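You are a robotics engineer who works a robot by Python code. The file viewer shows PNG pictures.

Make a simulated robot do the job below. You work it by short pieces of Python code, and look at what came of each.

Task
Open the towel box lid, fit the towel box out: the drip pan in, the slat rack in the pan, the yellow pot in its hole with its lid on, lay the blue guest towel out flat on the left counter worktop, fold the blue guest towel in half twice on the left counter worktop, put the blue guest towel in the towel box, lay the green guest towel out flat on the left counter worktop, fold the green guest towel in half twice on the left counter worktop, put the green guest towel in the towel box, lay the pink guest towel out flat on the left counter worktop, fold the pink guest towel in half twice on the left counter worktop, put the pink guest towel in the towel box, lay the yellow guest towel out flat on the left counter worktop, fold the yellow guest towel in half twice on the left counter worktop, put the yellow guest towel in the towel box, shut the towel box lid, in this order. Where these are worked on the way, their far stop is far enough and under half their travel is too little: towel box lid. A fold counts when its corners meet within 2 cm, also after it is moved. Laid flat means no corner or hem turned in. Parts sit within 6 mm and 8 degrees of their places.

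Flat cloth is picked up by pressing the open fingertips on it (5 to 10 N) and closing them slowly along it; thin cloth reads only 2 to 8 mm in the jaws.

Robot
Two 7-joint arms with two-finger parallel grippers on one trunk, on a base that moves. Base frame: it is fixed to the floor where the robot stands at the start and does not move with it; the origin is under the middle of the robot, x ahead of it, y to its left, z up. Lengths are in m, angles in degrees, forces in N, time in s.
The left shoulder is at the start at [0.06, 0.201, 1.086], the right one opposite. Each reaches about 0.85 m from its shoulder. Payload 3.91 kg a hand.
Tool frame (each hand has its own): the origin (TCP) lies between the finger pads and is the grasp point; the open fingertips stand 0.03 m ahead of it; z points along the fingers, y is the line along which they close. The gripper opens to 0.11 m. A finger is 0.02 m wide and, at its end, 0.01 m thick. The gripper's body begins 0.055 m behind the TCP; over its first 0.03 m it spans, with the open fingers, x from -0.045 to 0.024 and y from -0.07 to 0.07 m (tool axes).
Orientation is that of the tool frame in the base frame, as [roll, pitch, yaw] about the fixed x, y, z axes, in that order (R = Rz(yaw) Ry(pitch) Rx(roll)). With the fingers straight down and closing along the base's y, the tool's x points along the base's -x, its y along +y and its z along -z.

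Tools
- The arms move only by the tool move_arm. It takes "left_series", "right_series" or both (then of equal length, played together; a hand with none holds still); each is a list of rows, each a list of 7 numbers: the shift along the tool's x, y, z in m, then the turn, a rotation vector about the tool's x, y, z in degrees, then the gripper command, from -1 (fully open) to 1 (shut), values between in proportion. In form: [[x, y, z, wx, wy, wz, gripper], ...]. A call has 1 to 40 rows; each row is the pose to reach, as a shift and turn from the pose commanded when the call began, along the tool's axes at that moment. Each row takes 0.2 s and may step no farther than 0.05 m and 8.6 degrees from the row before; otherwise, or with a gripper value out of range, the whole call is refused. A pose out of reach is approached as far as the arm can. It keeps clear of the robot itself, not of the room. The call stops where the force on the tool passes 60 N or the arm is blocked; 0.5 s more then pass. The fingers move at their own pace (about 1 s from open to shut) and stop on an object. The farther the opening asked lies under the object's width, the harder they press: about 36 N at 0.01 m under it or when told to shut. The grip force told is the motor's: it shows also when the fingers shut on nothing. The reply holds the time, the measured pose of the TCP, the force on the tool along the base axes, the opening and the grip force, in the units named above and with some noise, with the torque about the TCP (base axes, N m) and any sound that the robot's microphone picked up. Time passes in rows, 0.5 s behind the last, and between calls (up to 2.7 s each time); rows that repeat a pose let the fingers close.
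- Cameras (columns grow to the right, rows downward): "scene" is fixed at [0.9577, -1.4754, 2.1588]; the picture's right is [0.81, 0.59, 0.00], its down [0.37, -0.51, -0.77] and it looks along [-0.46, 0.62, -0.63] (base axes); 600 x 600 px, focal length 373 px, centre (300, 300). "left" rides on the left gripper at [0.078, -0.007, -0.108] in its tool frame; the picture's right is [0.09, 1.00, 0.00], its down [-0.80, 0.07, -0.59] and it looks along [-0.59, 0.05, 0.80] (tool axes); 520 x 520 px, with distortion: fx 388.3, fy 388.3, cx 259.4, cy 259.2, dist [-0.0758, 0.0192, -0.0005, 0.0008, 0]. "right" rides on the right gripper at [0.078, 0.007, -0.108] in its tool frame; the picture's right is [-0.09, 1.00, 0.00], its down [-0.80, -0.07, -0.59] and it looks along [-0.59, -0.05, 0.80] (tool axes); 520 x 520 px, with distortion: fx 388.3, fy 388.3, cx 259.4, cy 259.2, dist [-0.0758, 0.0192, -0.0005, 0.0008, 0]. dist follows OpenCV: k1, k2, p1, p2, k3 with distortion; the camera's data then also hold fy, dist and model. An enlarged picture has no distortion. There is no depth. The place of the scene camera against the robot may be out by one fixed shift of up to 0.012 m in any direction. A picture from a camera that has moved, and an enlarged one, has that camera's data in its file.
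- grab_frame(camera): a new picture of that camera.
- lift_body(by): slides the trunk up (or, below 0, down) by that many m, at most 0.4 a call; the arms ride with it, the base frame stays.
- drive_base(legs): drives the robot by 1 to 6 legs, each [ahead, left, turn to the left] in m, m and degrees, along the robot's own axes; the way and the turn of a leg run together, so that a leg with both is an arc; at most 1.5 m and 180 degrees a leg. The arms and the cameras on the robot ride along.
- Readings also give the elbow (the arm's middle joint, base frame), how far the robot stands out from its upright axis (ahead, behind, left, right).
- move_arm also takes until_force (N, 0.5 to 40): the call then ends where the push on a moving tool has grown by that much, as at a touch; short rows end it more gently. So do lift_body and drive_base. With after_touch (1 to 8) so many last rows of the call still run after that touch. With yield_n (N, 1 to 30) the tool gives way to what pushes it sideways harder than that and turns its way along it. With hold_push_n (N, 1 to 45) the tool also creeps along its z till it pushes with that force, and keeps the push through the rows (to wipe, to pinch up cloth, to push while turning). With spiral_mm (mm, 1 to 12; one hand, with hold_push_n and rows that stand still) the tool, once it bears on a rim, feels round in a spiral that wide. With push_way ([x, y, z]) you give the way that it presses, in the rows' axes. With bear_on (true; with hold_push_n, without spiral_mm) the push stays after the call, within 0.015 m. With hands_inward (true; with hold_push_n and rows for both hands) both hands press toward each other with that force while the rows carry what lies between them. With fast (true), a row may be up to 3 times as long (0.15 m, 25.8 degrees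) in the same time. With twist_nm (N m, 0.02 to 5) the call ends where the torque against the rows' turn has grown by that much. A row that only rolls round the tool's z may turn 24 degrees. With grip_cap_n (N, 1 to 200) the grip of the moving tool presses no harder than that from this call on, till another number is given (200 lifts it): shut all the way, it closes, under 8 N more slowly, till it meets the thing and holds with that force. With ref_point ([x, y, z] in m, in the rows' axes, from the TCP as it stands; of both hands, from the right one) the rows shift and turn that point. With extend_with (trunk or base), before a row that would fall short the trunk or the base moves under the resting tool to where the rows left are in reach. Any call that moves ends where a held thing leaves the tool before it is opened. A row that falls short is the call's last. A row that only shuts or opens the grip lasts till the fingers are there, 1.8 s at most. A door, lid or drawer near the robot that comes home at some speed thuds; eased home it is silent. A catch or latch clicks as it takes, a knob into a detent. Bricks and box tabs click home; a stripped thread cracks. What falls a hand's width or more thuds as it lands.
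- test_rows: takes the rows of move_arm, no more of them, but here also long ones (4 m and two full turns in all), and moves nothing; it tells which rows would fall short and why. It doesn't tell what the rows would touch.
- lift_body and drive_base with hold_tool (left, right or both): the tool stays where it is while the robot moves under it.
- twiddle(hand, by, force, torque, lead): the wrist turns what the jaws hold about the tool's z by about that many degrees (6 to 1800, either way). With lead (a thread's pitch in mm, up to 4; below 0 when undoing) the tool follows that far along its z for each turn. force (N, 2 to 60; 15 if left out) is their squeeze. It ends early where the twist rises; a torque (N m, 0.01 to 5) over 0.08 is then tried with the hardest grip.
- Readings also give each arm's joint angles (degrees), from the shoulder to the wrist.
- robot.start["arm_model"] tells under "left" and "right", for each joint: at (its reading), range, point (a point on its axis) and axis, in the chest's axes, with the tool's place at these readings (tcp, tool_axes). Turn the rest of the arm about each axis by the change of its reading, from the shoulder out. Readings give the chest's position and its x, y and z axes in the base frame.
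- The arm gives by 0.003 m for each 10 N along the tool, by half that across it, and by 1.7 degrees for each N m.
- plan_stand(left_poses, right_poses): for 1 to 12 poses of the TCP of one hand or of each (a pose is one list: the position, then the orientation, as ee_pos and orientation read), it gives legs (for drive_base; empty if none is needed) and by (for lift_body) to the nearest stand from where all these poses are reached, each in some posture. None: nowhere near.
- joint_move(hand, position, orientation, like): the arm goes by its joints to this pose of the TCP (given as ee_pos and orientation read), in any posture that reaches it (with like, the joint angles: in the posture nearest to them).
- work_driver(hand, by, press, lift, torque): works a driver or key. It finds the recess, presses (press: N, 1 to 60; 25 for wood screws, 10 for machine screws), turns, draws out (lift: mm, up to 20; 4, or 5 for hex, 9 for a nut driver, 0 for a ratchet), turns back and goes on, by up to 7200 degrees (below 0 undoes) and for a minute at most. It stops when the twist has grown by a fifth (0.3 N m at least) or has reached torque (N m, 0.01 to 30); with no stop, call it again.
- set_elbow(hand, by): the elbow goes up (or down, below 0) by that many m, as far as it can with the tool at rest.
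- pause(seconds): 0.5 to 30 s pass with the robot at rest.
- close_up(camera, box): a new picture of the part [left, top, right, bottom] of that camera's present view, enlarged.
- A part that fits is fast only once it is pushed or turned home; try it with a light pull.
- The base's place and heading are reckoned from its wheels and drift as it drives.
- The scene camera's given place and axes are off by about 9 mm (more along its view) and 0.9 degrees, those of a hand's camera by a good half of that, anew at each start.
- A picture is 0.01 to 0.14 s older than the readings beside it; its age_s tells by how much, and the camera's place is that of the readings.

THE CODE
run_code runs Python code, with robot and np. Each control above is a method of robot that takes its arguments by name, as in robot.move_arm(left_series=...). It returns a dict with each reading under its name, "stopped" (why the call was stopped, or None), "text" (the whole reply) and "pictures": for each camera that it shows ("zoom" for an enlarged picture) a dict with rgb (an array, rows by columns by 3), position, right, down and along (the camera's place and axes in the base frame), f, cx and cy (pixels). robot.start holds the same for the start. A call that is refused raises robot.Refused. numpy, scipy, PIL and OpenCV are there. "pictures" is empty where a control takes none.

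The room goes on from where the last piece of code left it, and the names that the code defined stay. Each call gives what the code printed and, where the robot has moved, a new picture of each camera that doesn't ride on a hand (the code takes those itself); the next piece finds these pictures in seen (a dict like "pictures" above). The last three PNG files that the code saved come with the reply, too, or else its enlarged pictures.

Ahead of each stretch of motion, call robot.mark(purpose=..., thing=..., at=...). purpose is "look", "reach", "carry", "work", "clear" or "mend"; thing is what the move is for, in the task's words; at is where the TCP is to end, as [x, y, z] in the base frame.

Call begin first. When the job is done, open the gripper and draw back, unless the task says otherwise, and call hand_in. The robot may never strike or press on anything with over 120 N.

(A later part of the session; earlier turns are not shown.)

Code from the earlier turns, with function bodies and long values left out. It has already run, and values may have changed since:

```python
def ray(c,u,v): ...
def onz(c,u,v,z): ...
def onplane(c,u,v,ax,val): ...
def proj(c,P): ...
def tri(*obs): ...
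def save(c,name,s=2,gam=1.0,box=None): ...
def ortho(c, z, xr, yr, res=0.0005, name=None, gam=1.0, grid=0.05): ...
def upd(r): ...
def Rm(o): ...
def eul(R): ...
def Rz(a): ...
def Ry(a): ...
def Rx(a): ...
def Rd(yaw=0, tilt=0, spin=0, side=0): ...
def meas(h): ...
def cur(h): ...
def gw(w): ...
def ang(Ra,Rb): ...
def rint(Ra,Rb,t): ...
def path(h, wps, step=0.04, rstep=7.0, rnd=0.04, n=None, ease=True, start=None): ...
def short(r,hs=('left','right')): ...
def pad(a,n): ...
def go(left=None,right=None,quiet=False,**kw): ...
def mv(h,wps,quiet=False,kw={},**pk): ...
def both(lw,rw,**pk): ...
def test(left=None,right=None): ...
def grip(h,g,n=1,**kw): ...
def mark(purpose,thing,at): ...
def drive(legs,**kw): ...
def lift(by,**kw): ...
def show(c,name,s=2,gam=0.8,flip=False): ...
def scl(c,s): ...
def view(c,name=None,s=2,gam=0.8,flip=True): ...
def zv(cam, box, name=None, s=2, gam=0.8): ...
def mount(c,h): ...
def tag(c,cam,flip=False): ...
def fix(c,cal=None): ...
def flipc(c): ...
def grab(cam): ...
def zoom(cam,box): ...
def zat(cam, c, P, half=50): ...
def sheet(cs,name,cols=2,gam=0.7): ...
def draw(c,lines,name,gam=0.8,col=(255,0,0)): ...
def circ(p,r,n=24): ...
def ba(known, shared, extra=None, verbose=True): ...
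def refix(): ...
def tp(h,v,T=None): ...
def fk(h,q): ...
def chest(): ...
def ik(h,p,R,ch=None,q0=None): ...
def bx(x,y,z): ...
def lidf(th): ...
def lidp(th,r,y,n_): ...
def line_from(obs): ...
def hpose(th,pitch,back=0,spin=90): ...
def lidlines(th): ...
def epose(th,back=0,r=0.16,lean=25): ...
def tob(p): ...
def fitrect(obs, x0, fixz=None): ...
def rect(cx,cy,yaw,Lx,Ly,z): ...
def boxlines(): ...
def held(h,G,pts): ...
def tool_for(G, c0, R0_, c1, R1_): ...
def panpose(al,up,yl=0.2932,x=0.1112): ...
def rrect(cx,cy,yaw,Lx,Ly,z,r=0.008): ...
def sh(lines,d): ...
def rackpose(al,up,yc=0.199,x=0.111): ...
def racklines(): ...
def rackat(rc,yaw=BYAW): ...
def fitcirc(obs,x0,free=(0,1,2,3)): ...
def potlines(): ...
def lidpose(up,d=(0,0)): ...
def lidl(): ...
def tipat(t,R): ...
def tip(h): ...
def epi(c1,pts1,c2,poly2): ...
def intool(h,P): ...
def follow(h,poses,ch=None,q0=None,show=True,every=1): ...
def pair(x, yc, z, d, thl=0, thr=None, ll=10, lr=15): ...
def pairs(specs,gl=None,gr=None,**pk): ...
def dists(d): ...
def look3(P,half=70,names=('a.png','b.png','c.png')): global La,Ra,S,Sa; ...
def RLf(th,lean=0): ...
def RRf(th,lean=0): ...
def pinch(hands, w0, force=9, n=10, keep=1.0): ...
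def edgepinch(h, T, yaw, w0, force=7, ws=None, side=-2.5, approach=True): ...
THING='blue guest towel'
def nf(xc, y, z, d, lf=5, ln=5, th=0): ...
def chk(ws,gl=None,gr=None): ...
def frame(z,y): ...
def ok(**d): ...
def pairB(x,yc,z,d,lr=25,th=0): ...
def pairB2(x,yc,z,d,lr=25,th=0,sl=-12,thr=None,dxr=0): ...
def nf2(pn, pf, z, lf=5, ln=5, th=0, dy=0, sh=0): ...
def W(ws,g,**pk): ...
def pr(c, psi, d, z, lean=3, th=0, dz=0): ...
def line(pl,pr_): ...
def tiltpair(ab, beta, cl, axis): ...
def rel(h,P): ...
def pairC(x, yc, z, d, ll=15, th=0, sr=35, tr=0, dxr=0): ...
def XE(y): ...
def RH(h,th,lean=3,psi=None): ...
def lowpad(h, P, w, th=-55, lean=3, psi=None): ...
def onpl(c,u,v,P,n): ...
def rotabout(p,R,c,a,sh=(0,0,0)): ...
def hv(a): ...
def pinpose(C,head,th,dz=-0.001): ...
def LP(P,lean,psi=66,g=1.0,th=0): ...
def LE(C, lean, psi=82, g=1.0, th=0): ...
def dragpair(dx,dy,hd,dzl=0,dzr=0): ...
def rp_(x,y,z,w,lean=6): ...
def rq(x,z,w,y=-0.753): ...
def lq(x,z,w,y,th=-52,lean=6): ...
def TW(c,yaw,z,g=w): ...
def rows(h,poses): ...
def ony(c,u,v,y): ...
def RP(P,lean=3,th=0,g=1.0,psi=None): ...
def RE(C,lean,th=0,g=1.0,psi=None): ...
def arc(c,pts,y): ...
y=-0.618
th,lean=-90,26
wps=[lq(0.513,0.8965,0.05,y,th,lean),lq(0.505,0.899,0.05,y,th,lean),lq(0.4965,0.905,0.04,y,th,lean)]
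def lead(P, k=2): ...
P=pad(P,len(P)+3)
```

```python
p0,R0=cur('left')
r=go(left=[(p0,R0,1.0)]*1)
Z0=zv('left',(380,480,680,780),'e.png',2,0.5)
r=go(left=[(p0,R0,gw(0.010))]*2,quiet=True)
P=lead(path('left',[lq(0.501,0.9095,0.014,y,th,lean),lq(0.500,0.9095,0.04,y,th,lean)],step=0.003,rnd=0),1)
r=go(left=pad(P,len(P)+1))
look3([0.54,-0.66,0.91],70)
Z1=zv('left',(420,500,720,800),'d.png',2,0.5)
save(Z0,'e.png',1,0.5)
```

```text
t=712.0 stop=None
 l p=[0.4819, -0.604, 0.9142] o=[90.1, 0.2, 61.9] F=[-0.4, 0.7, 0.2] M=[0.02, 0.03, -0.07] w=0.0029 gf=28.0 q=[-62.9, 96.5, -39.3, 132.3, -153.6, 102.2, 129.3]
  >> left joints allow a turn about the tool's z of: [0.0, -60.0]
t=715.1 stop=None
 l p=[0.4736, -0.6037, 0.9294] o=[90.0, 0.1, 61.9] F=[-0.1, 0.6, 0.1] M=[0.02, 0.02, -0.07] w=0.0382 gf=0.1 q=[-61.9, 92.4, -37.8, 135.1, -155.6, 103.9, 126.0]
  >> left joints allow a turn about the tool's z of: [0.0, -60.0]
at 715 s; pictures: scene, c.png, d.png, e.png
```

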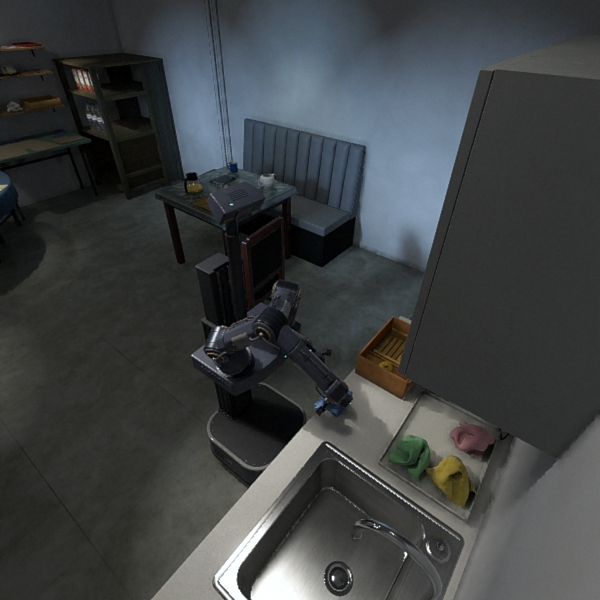

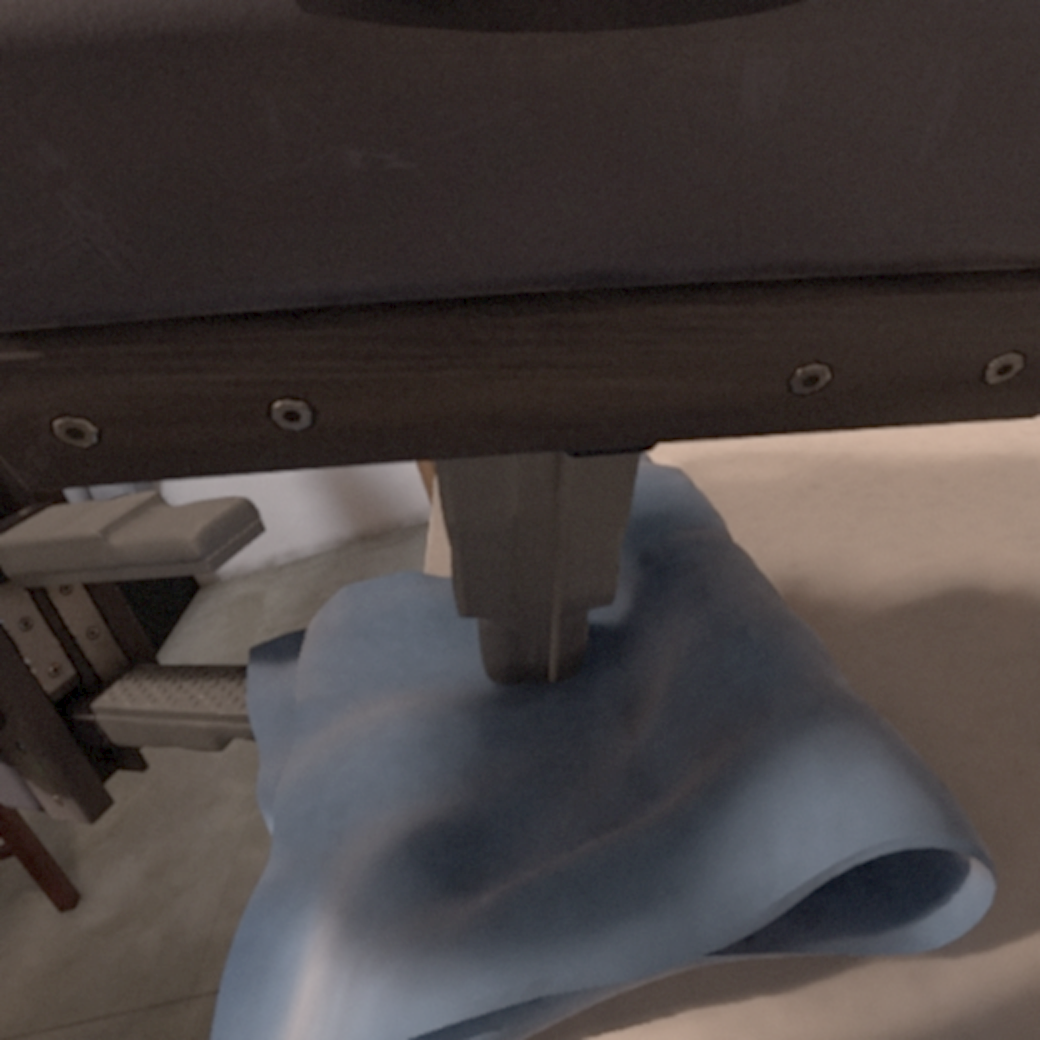

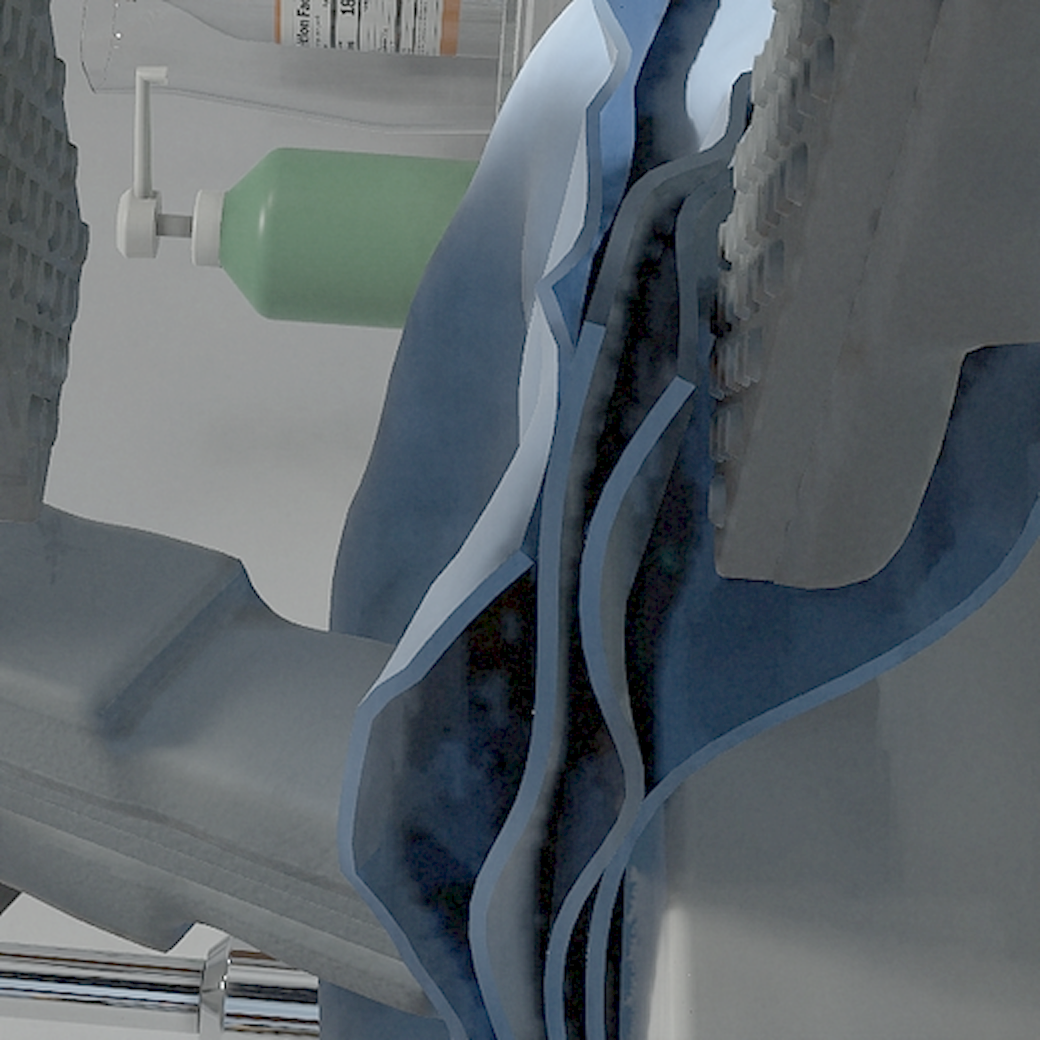

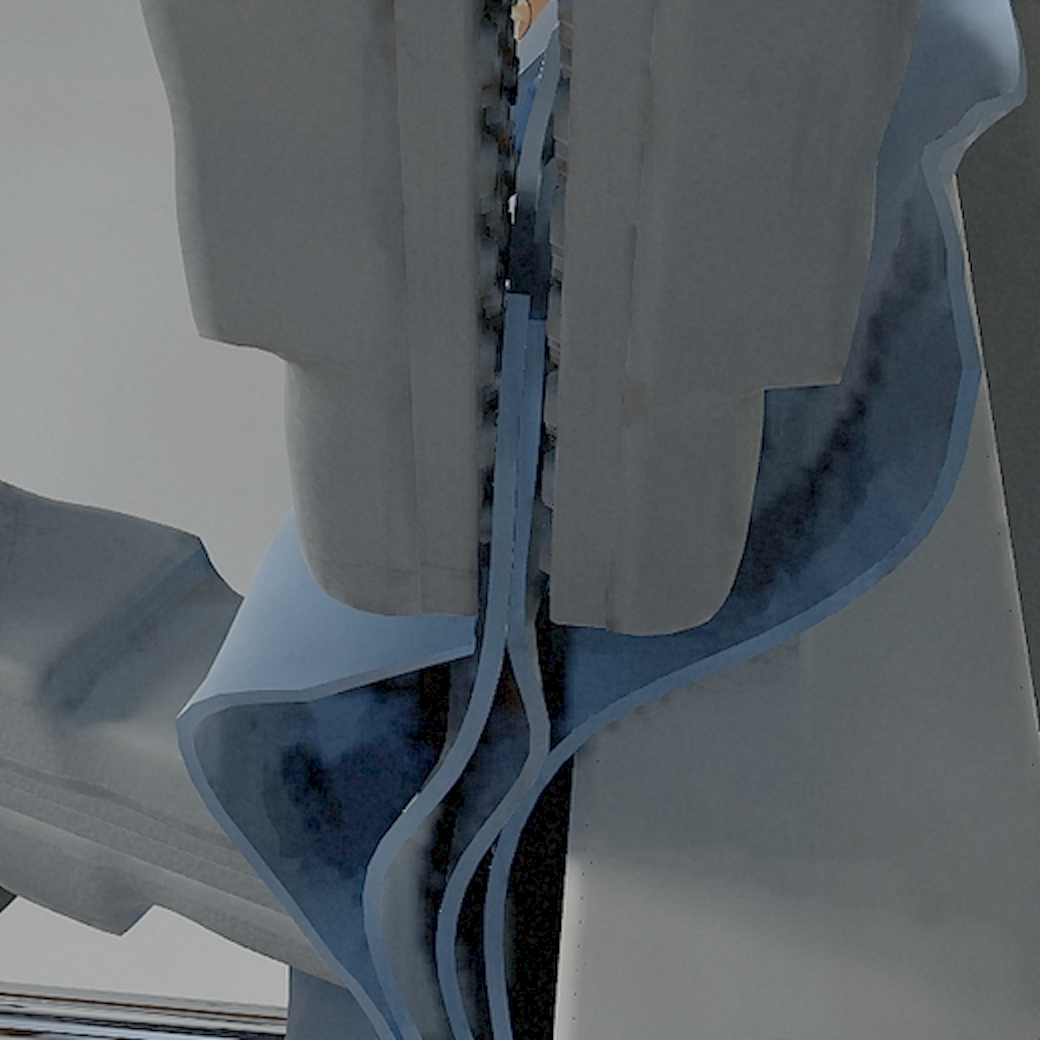

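```python
wps=[lq(0.499,0.9025,0.05,-0.612,-90,26),lq(0.501,0.900,0.06,-0.592,-92,27),lq(0.506,0.870,0.075,-0.592,-102,27),lq(0.514,0.871,0.075,-0.620,-103,26),lq(0.5145,0.890,0.06,-0.620,-103,25),lq(0.5135,0.9065,0.045,-0.620,-98,22)]
P=path('left',wps,step=0.009,rstep=6,rnd=0.006)
rr=test(left=P)
if 'every row' in rr['text']:
    r=go(left=lead(P,1))
    look3([0.54,-0.66,0.91],70)
    Z1=zv('left',(420,460,760,800),'d.png',2,0.5)
```

```text
every row is in reach
t=718.6 stop=None
 l p=[0.4826, -0.6076, 0.9242] o=[82.5, -3.0, 65.9] F=[-0.2, 0.7, 0.0] M=[0.03, 0.01, -0.08] w=0.0454 gf=0.1 q=[-62.5, 97.4, -35.1, 129.2, -144.0, 105.6, 123.8]
  >> left joints allow a turn about the tool's z of: [0.0, -70.0]
at 719 s; pictures: scene, b.png, c.png, d.png
```

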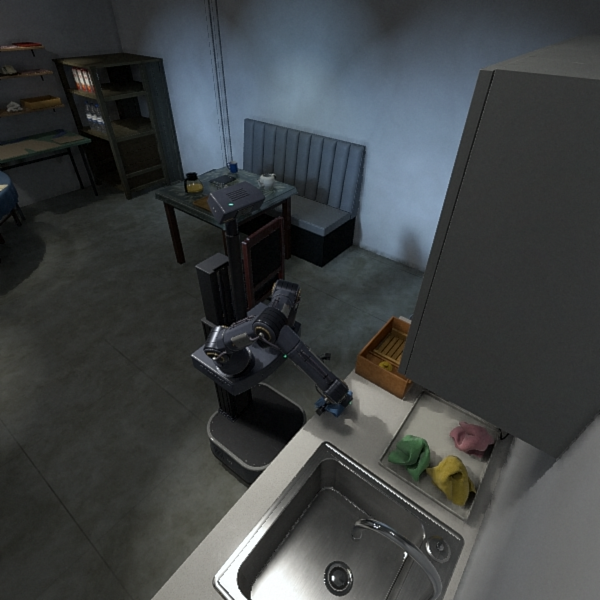

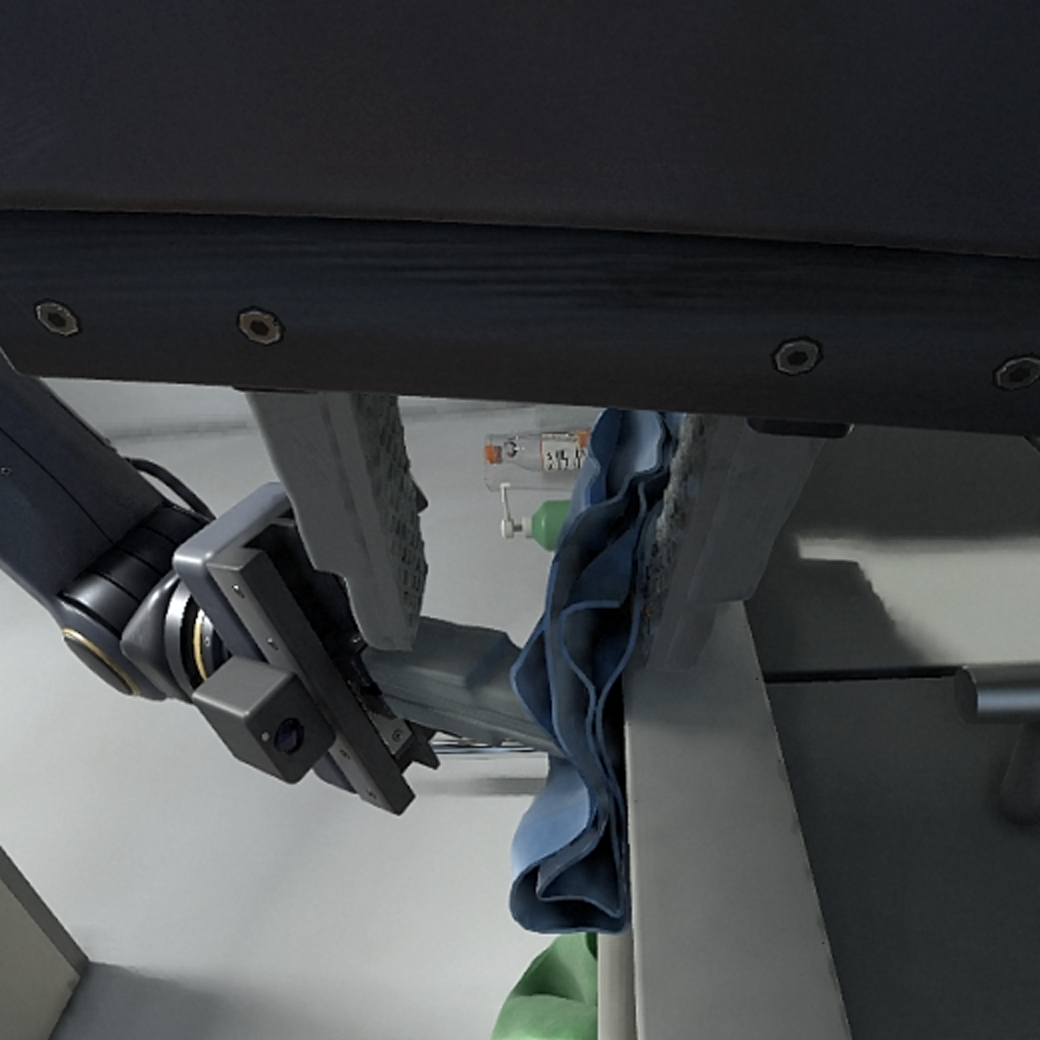

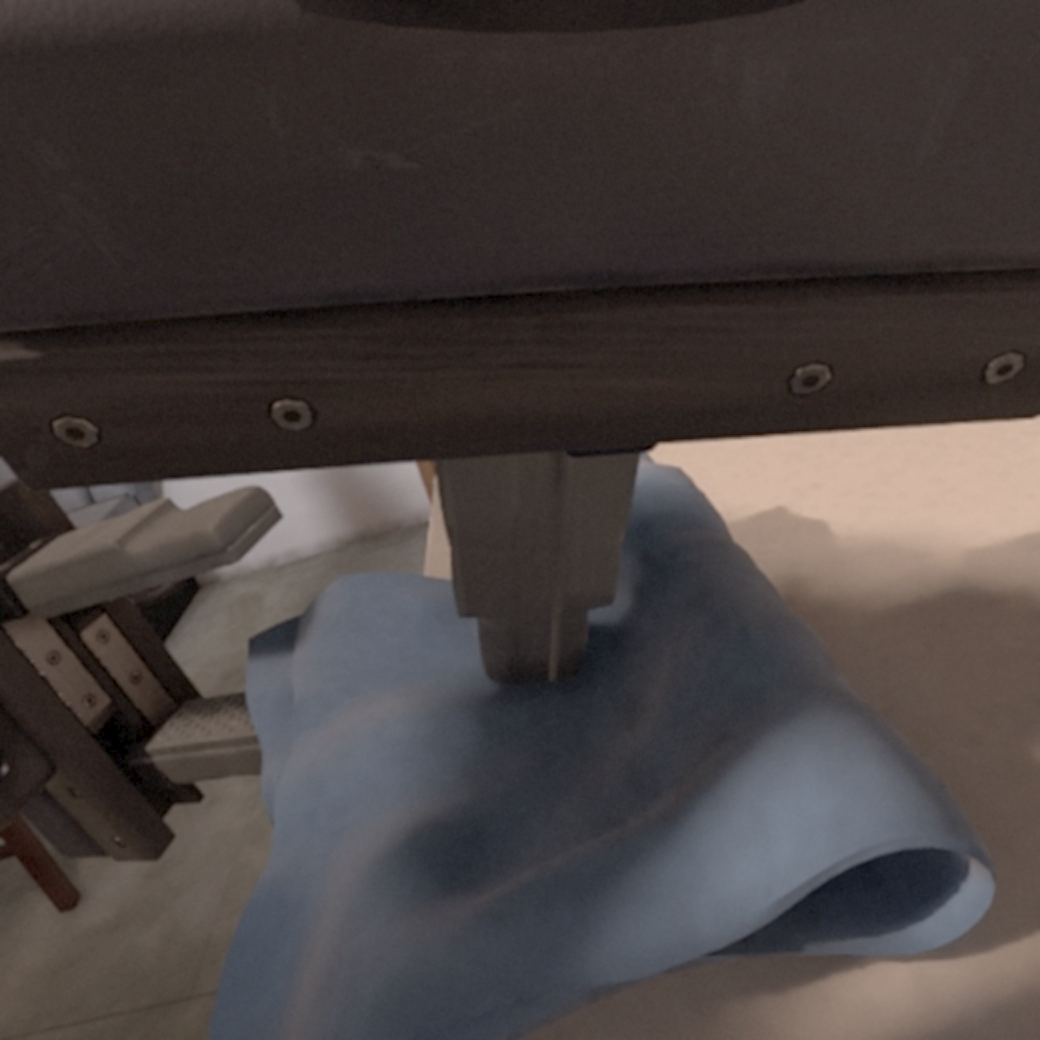

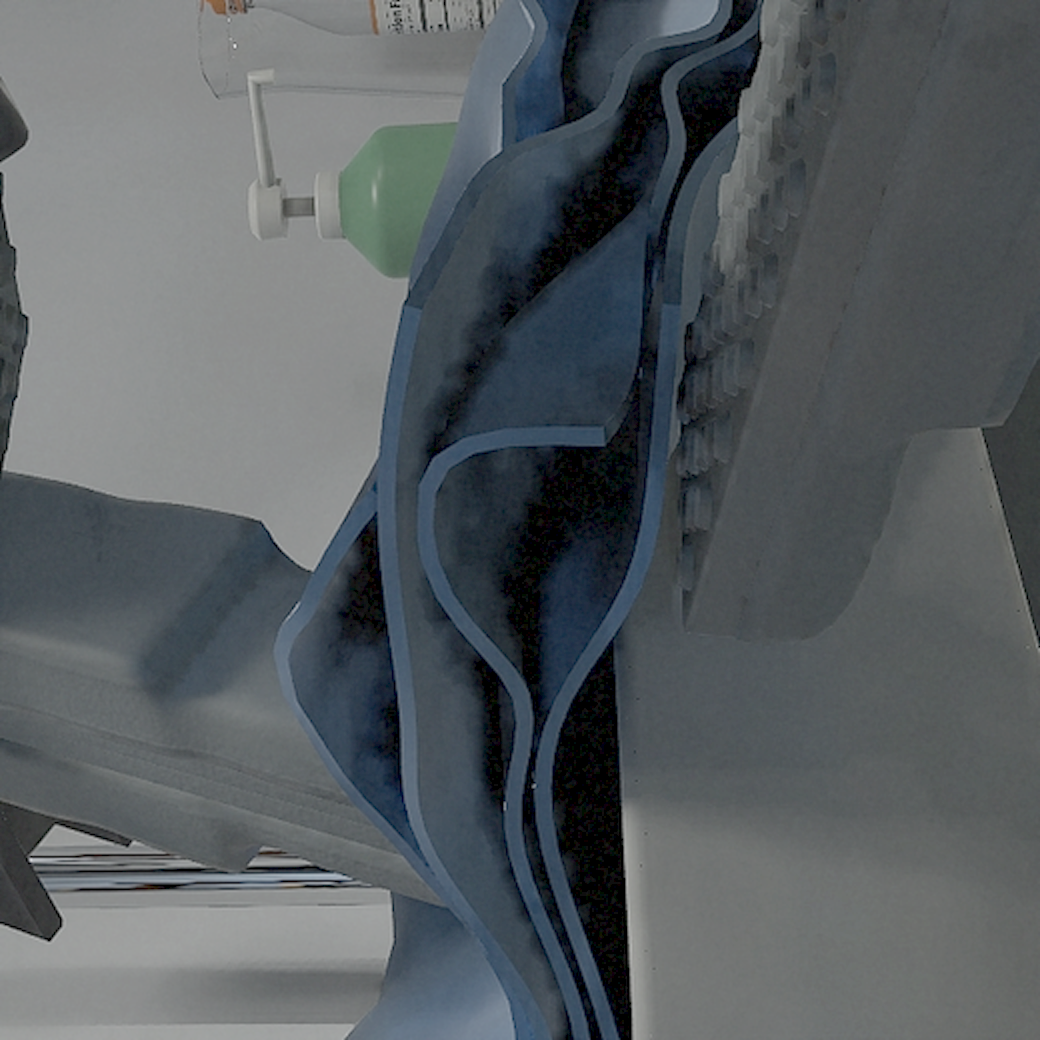

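```python
y=-0.618;th,lean=-90,26
wps=[lq(0.512,0.876,0.065,-0.618,-100,26),lq(0.505,0.875,0.065,-0.595,-98,26),lq(0.495,0.8985,0.05,-0.595,th,lean)]
P=path('left',wps,step=0.009,rstep=6,rnd=0.005)
rr=test(left=P)
if 'every row' in rr['text']:
    r=go(left=lead(P,1))
    look3([0.54,-0.66,0.91],70)
    Z1=zv('left',(460,400,800,740),'d.png',2,0.5)
    for yy in(-0.612,): pass
```

```text
every row is in reach
t=721.0 stop=None
 l p=[0.4684, -0.5811, 0.9231] o=[90.1, 0.1, 62.0] F=[-0.4, 0.8, 0.0] M=[0.02, -0.01, -0.06] w=0.0493 gf=0.1 q=[-63.8, 99.8, -41.9, 136.7, -151.9, 105.9, 135.7]
  >> left joints allow a turn about the tool's z of: [0.0, -50.0]
at 721 s; pictures: scene, b.png, c.png, d.png
```

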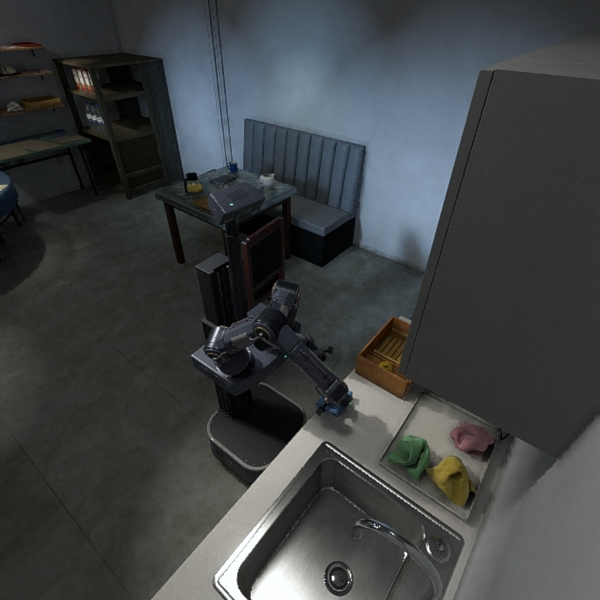

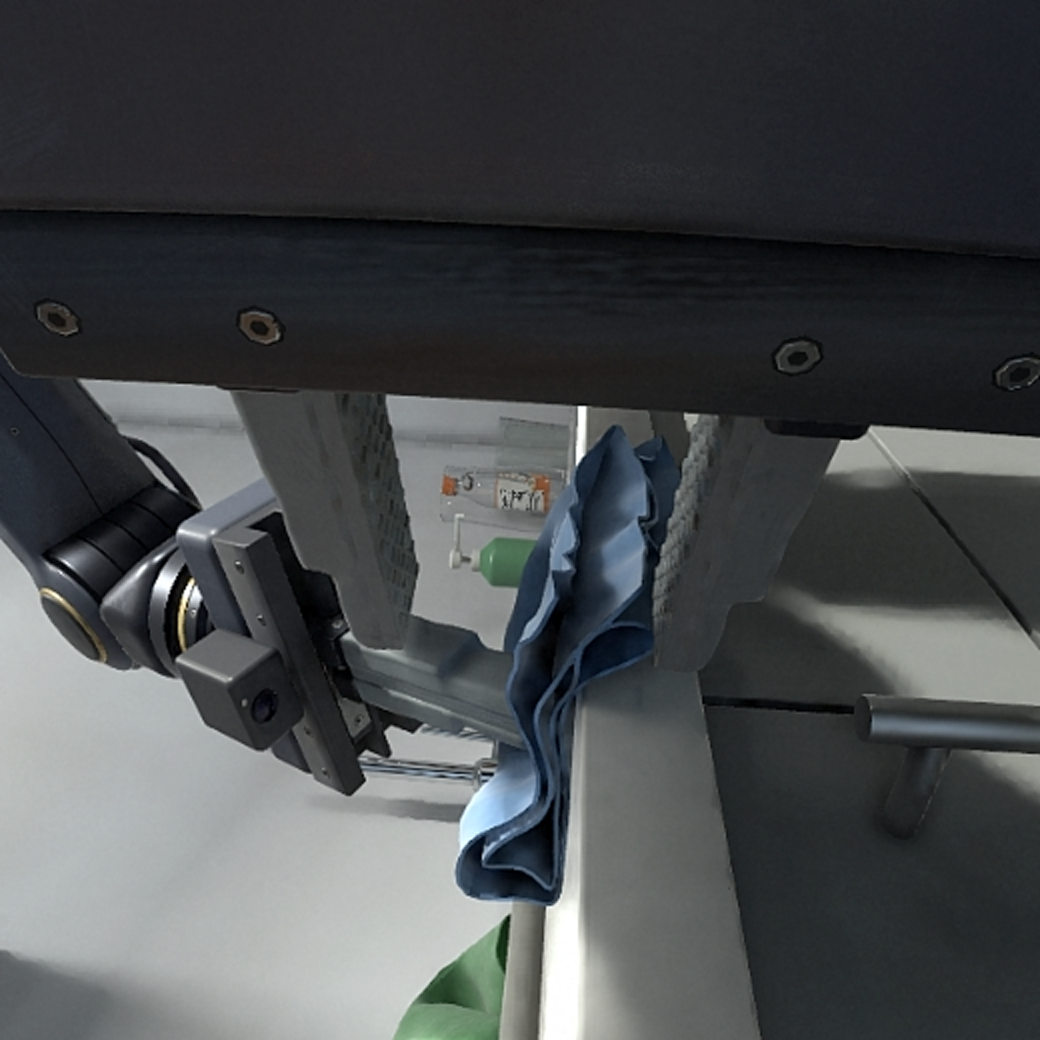

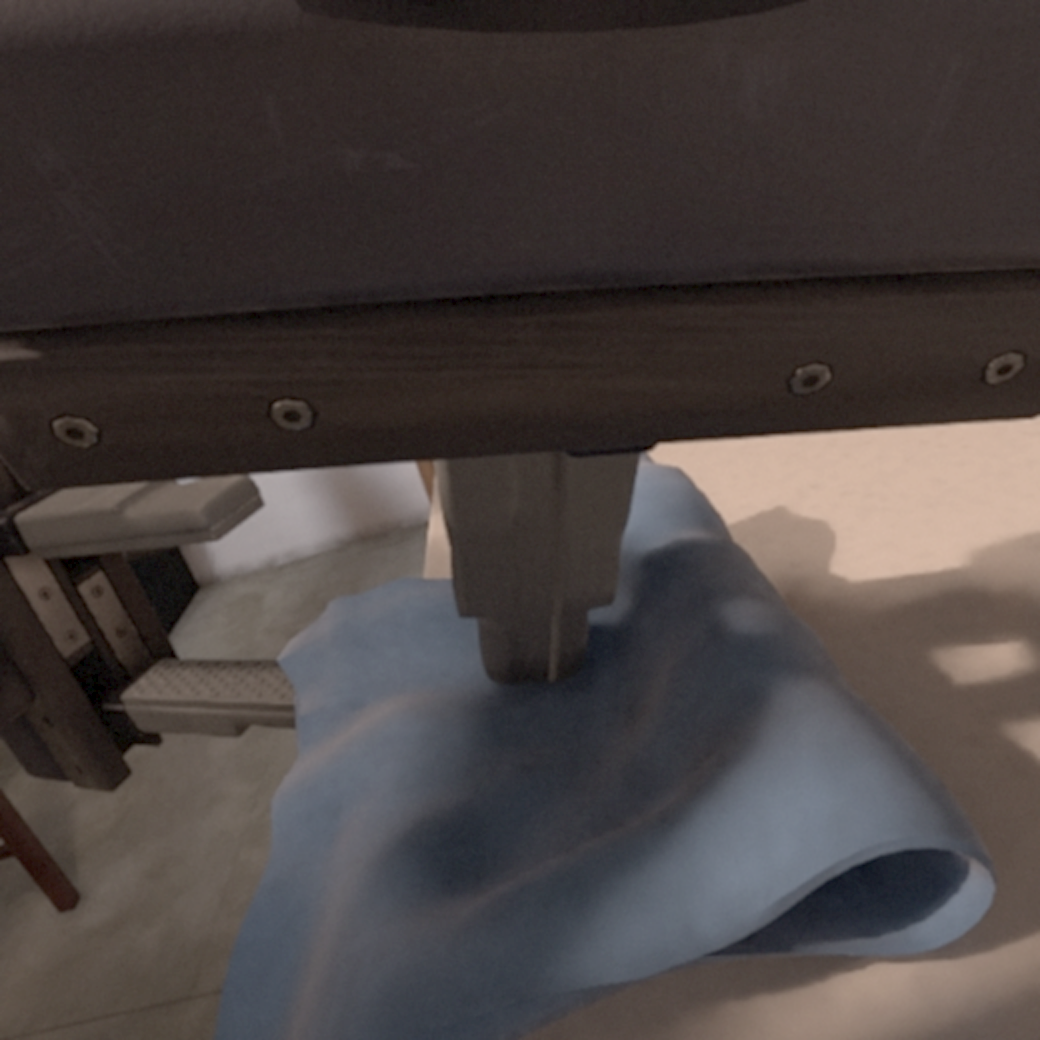

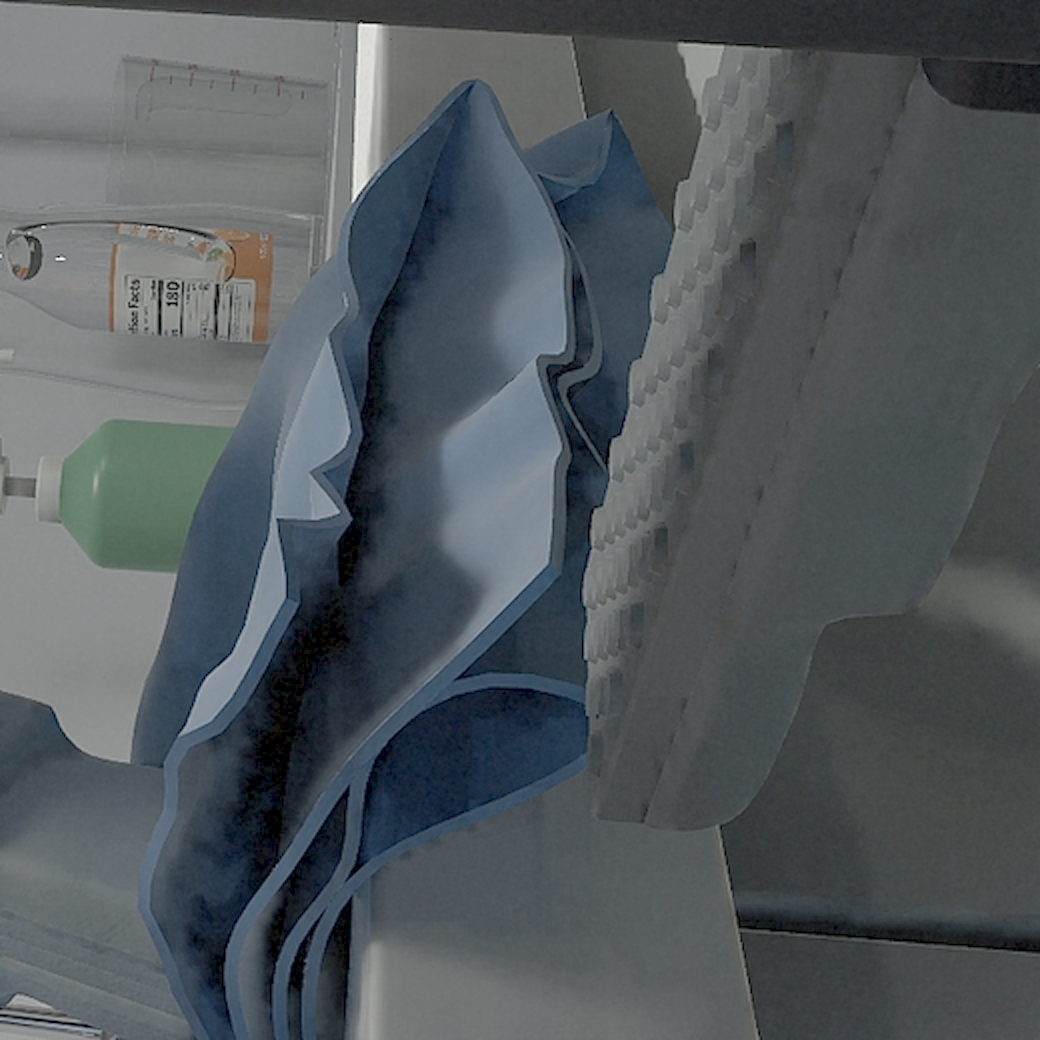

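```python
wps=[lq(0.492,0.8975,0.05,-0.606,-88,26),lq(0.492,0.8975,0.05,y,-88,27),lq(0.4945,0.888,0.06,y,th,lean),lq(0.498,0.8825,0.06,y,th,lean),lq(0.5165,0.8835,0.06,y,th,lean),lq(0.517,0.8925,0.05,y,th,lean)]
P=path('left',wps,step=0.006,rstep=6,rnd=0.002)
rr=test(left=P)
if 'every row' in rr['text']:
    r=go(left=lead(P,1))
    look3([0.54,-0.66,0.91],70)
    Z1=zv('left',(480,480,780,780),'d.png',2,0.5)
```

```text
every row is in reach
t=723.5 stop=None
 l p=[0.4907, -0.6043, 0.9174] o=[90.1, 0.3, 61.9] F=[-0.6, 0.6, 0.0] M=[0.02, 0.0, -0.01] w=0.0504 gf=0.0 q=[-62.6, 96.1, -40.9, 131.4, -155.0, 100.9, 129.6]
  >> left joints allow a turn about the tool's z of: [0.0, -50.0]
at 724 s; pictures: scene, b.png, c.png, d.png
```

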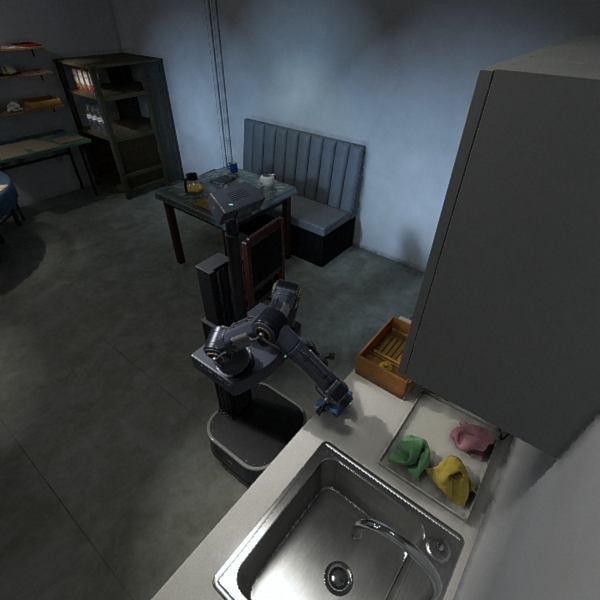

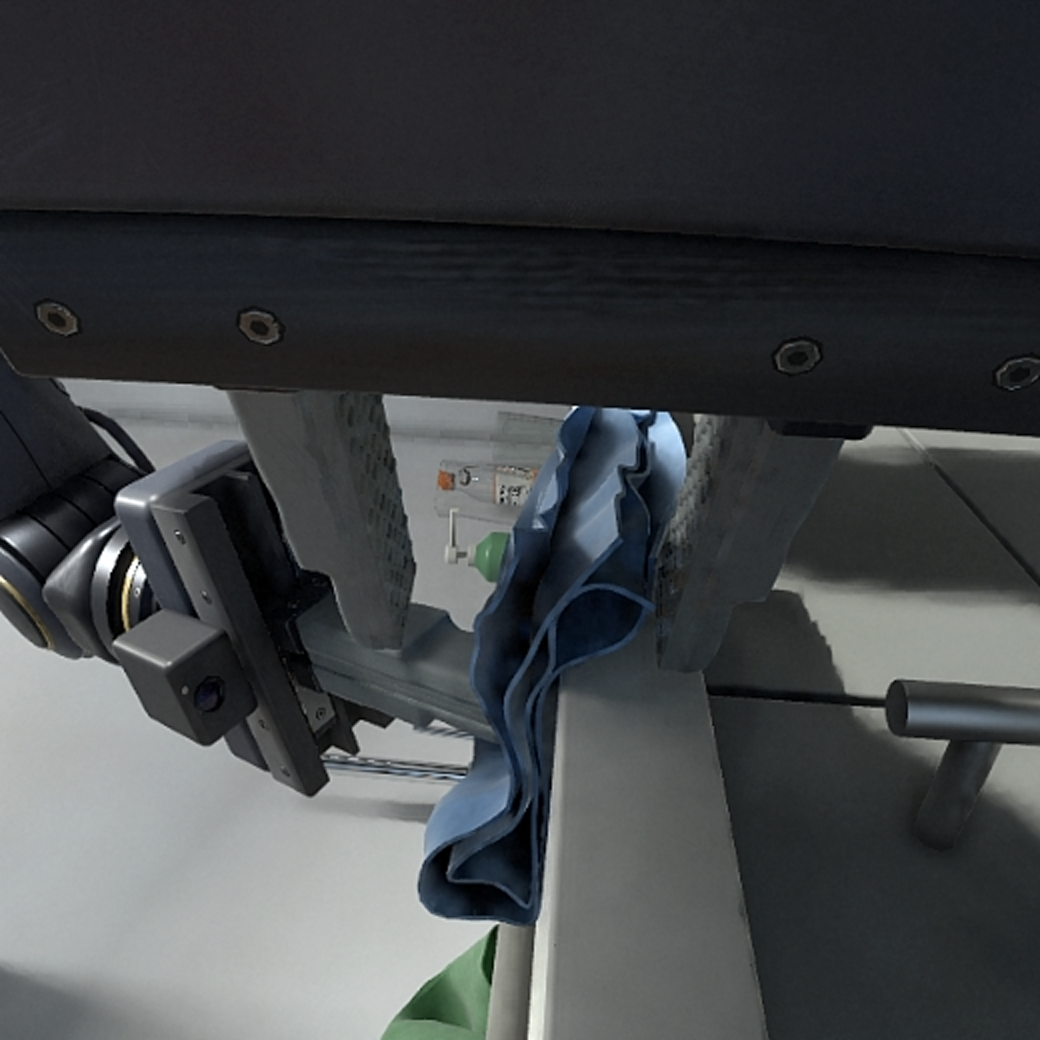

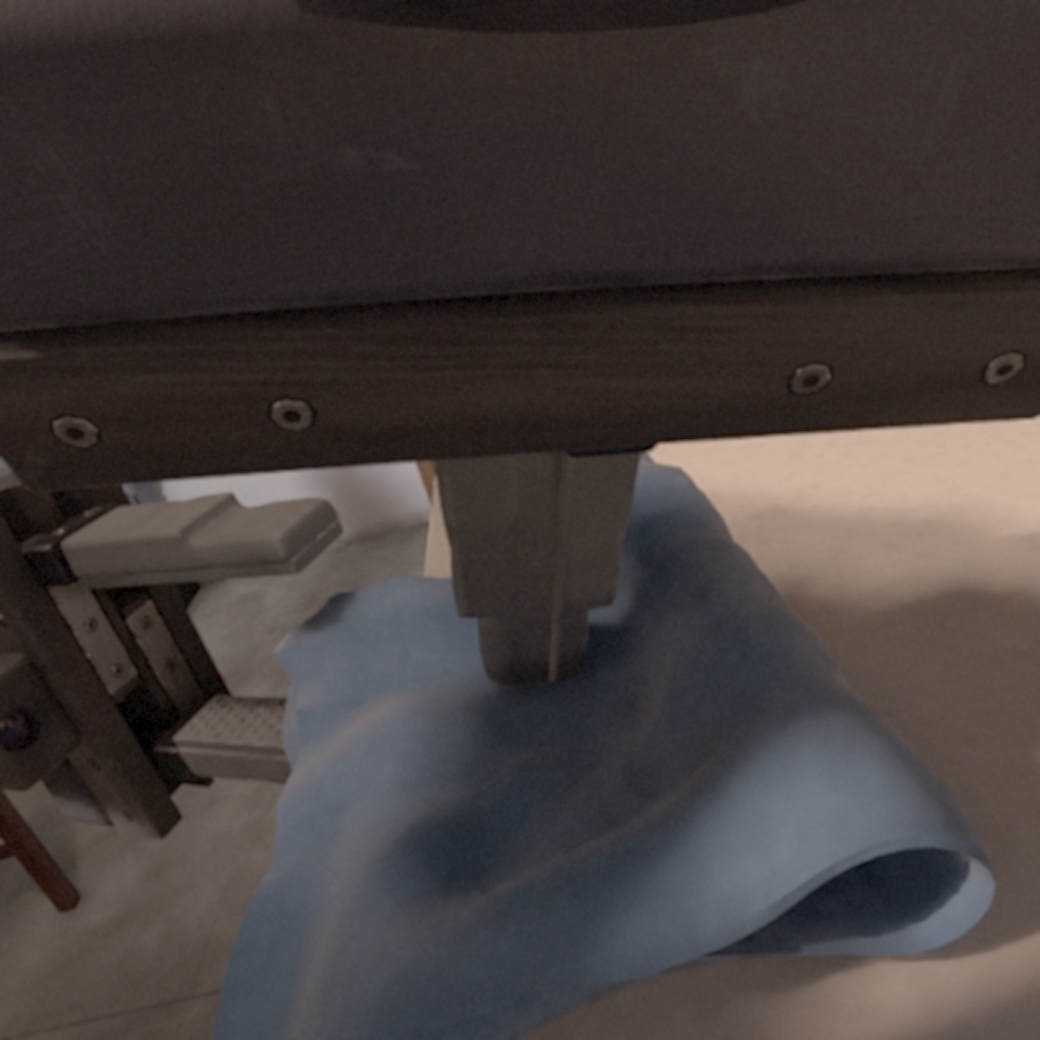

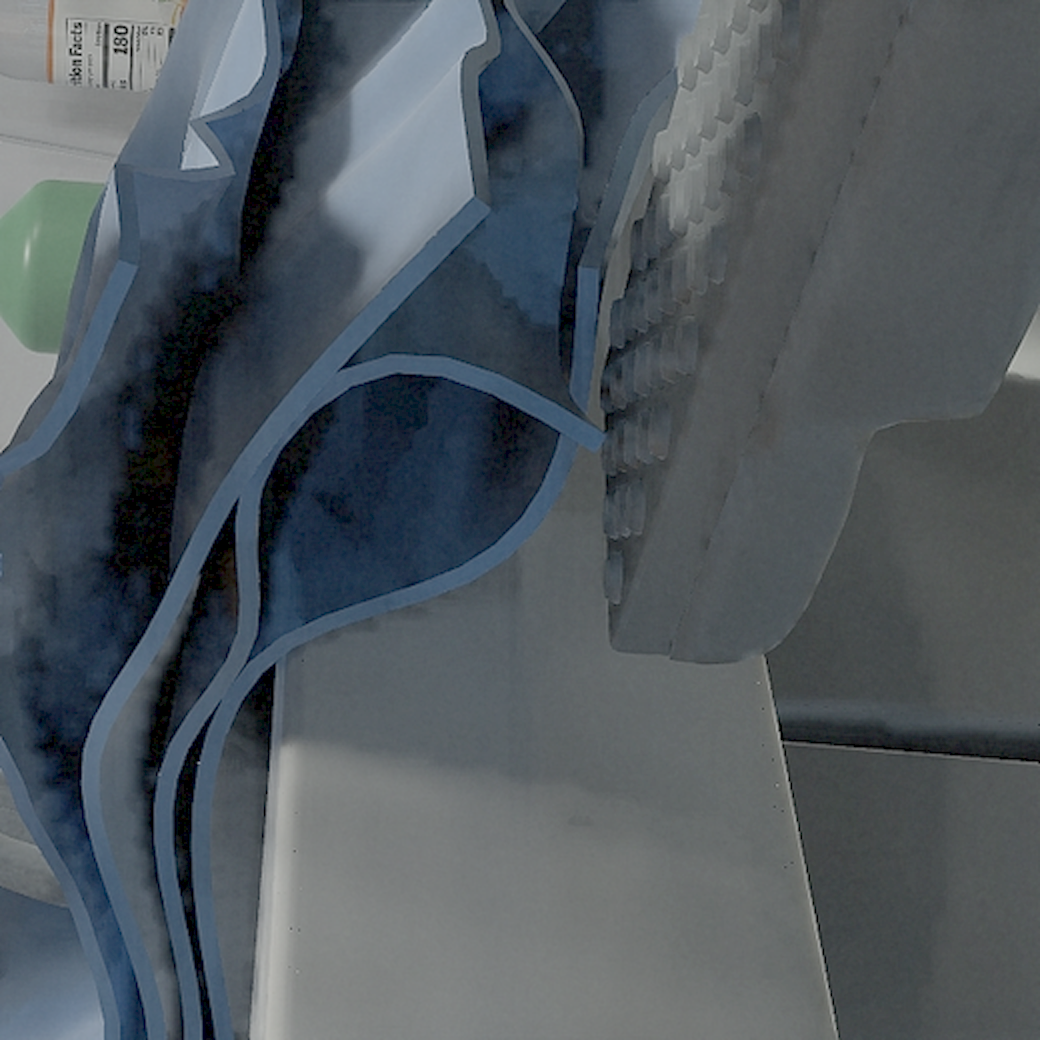

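```python
print(onz(Z1,600,442,0.8935),[ony(Z1,600,442,yy) for yy in(-0.606,-0.61,-0.614)])
wps=[lq(0.515,0.8955,0.05,y,th,lean),lq(0.509,0.8975,0.05,y,th,lean),lq(0.504,0.901,0.05,y,th,lean)]
r=go(left=path('left',wps,step=0.004,rstep=6,rnd=0.002))
Z1=zv('left',(480,480,780,780),'d.png',2,0.5)
```

```text
[ 0.5093 -0.6142  0.8935] [array([ 0.5043, -0.606 ,  0.8947]), array([ 0.5067, -0.61  ,  0.8941]), array([ 0.5092, -0.614 ,  0.8935])]
t=725.0 stop=None
 l p=[0.4775, -0.6039, 0.9256] o=[90.1, 0.3, 61.9] F=[-0.2, 0.8, 0.2] M=[0.03, 0.02, -0.08] w=0.0504 gf=0.0 q=[-61.5, 93.0, -38.1, 134.2, -155.8, 103.5, 126.4]
  >> left joints allow a turn about the tool's z of: [0.0, -60.0]
at 725 s; pictures: scene, d.png
```

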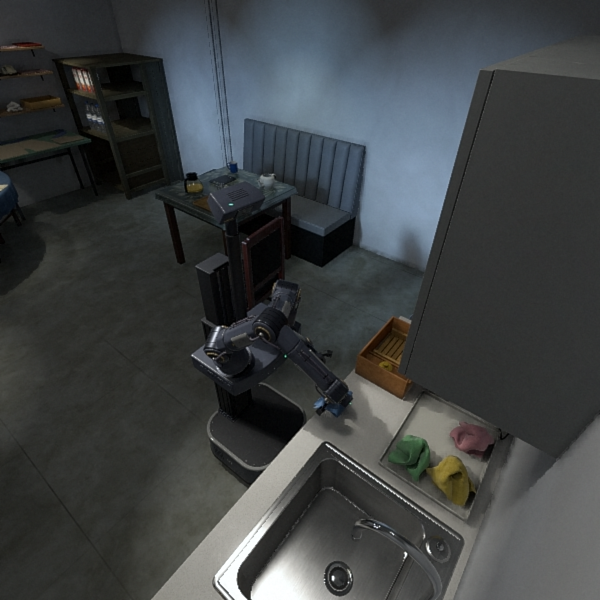

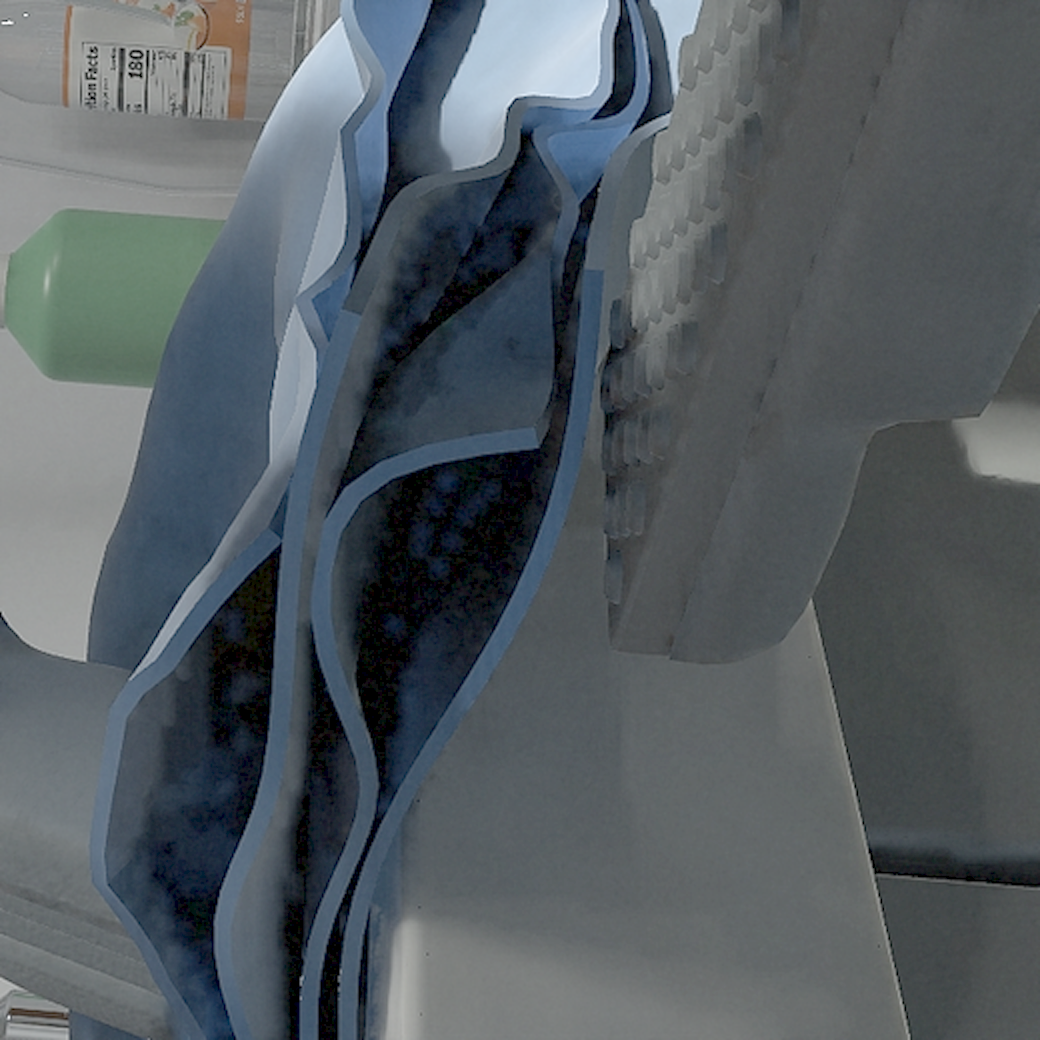

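```python
th,lean=-100,30
P=path('left',[lq(0.5045,0.902,0.03,y,th,lean),lq(0.5045,0.902,0.017,y,th,lean)],step=0.003,rstep=4,rnd=0)
rr=test(left=P)
if 'every row' in rr['text']:
    r=go(left=pad(lead(P,1),len(P)+1))
    Z1=zv('left',(440,480,740,780),'d.png',2,0.5)
```

```text
every row is in reach
t=727.1 stop=None
 l p=[0.478, -0.602, 0.9058] o=[81.0, -4.8, 58.3] F=[-0.3, 0.7, 0.3] M=[0.06, 0.03, -0.05] w=0.0158 gf=0.1 q=[-63.1, 108.7, -41.1, 126.6, -143.3, 111.3, 133.2]
  >> left joints allow a turn about the tool's z of: [20.0, -40.0]
at 727 s; pictures: scene, d.png
```

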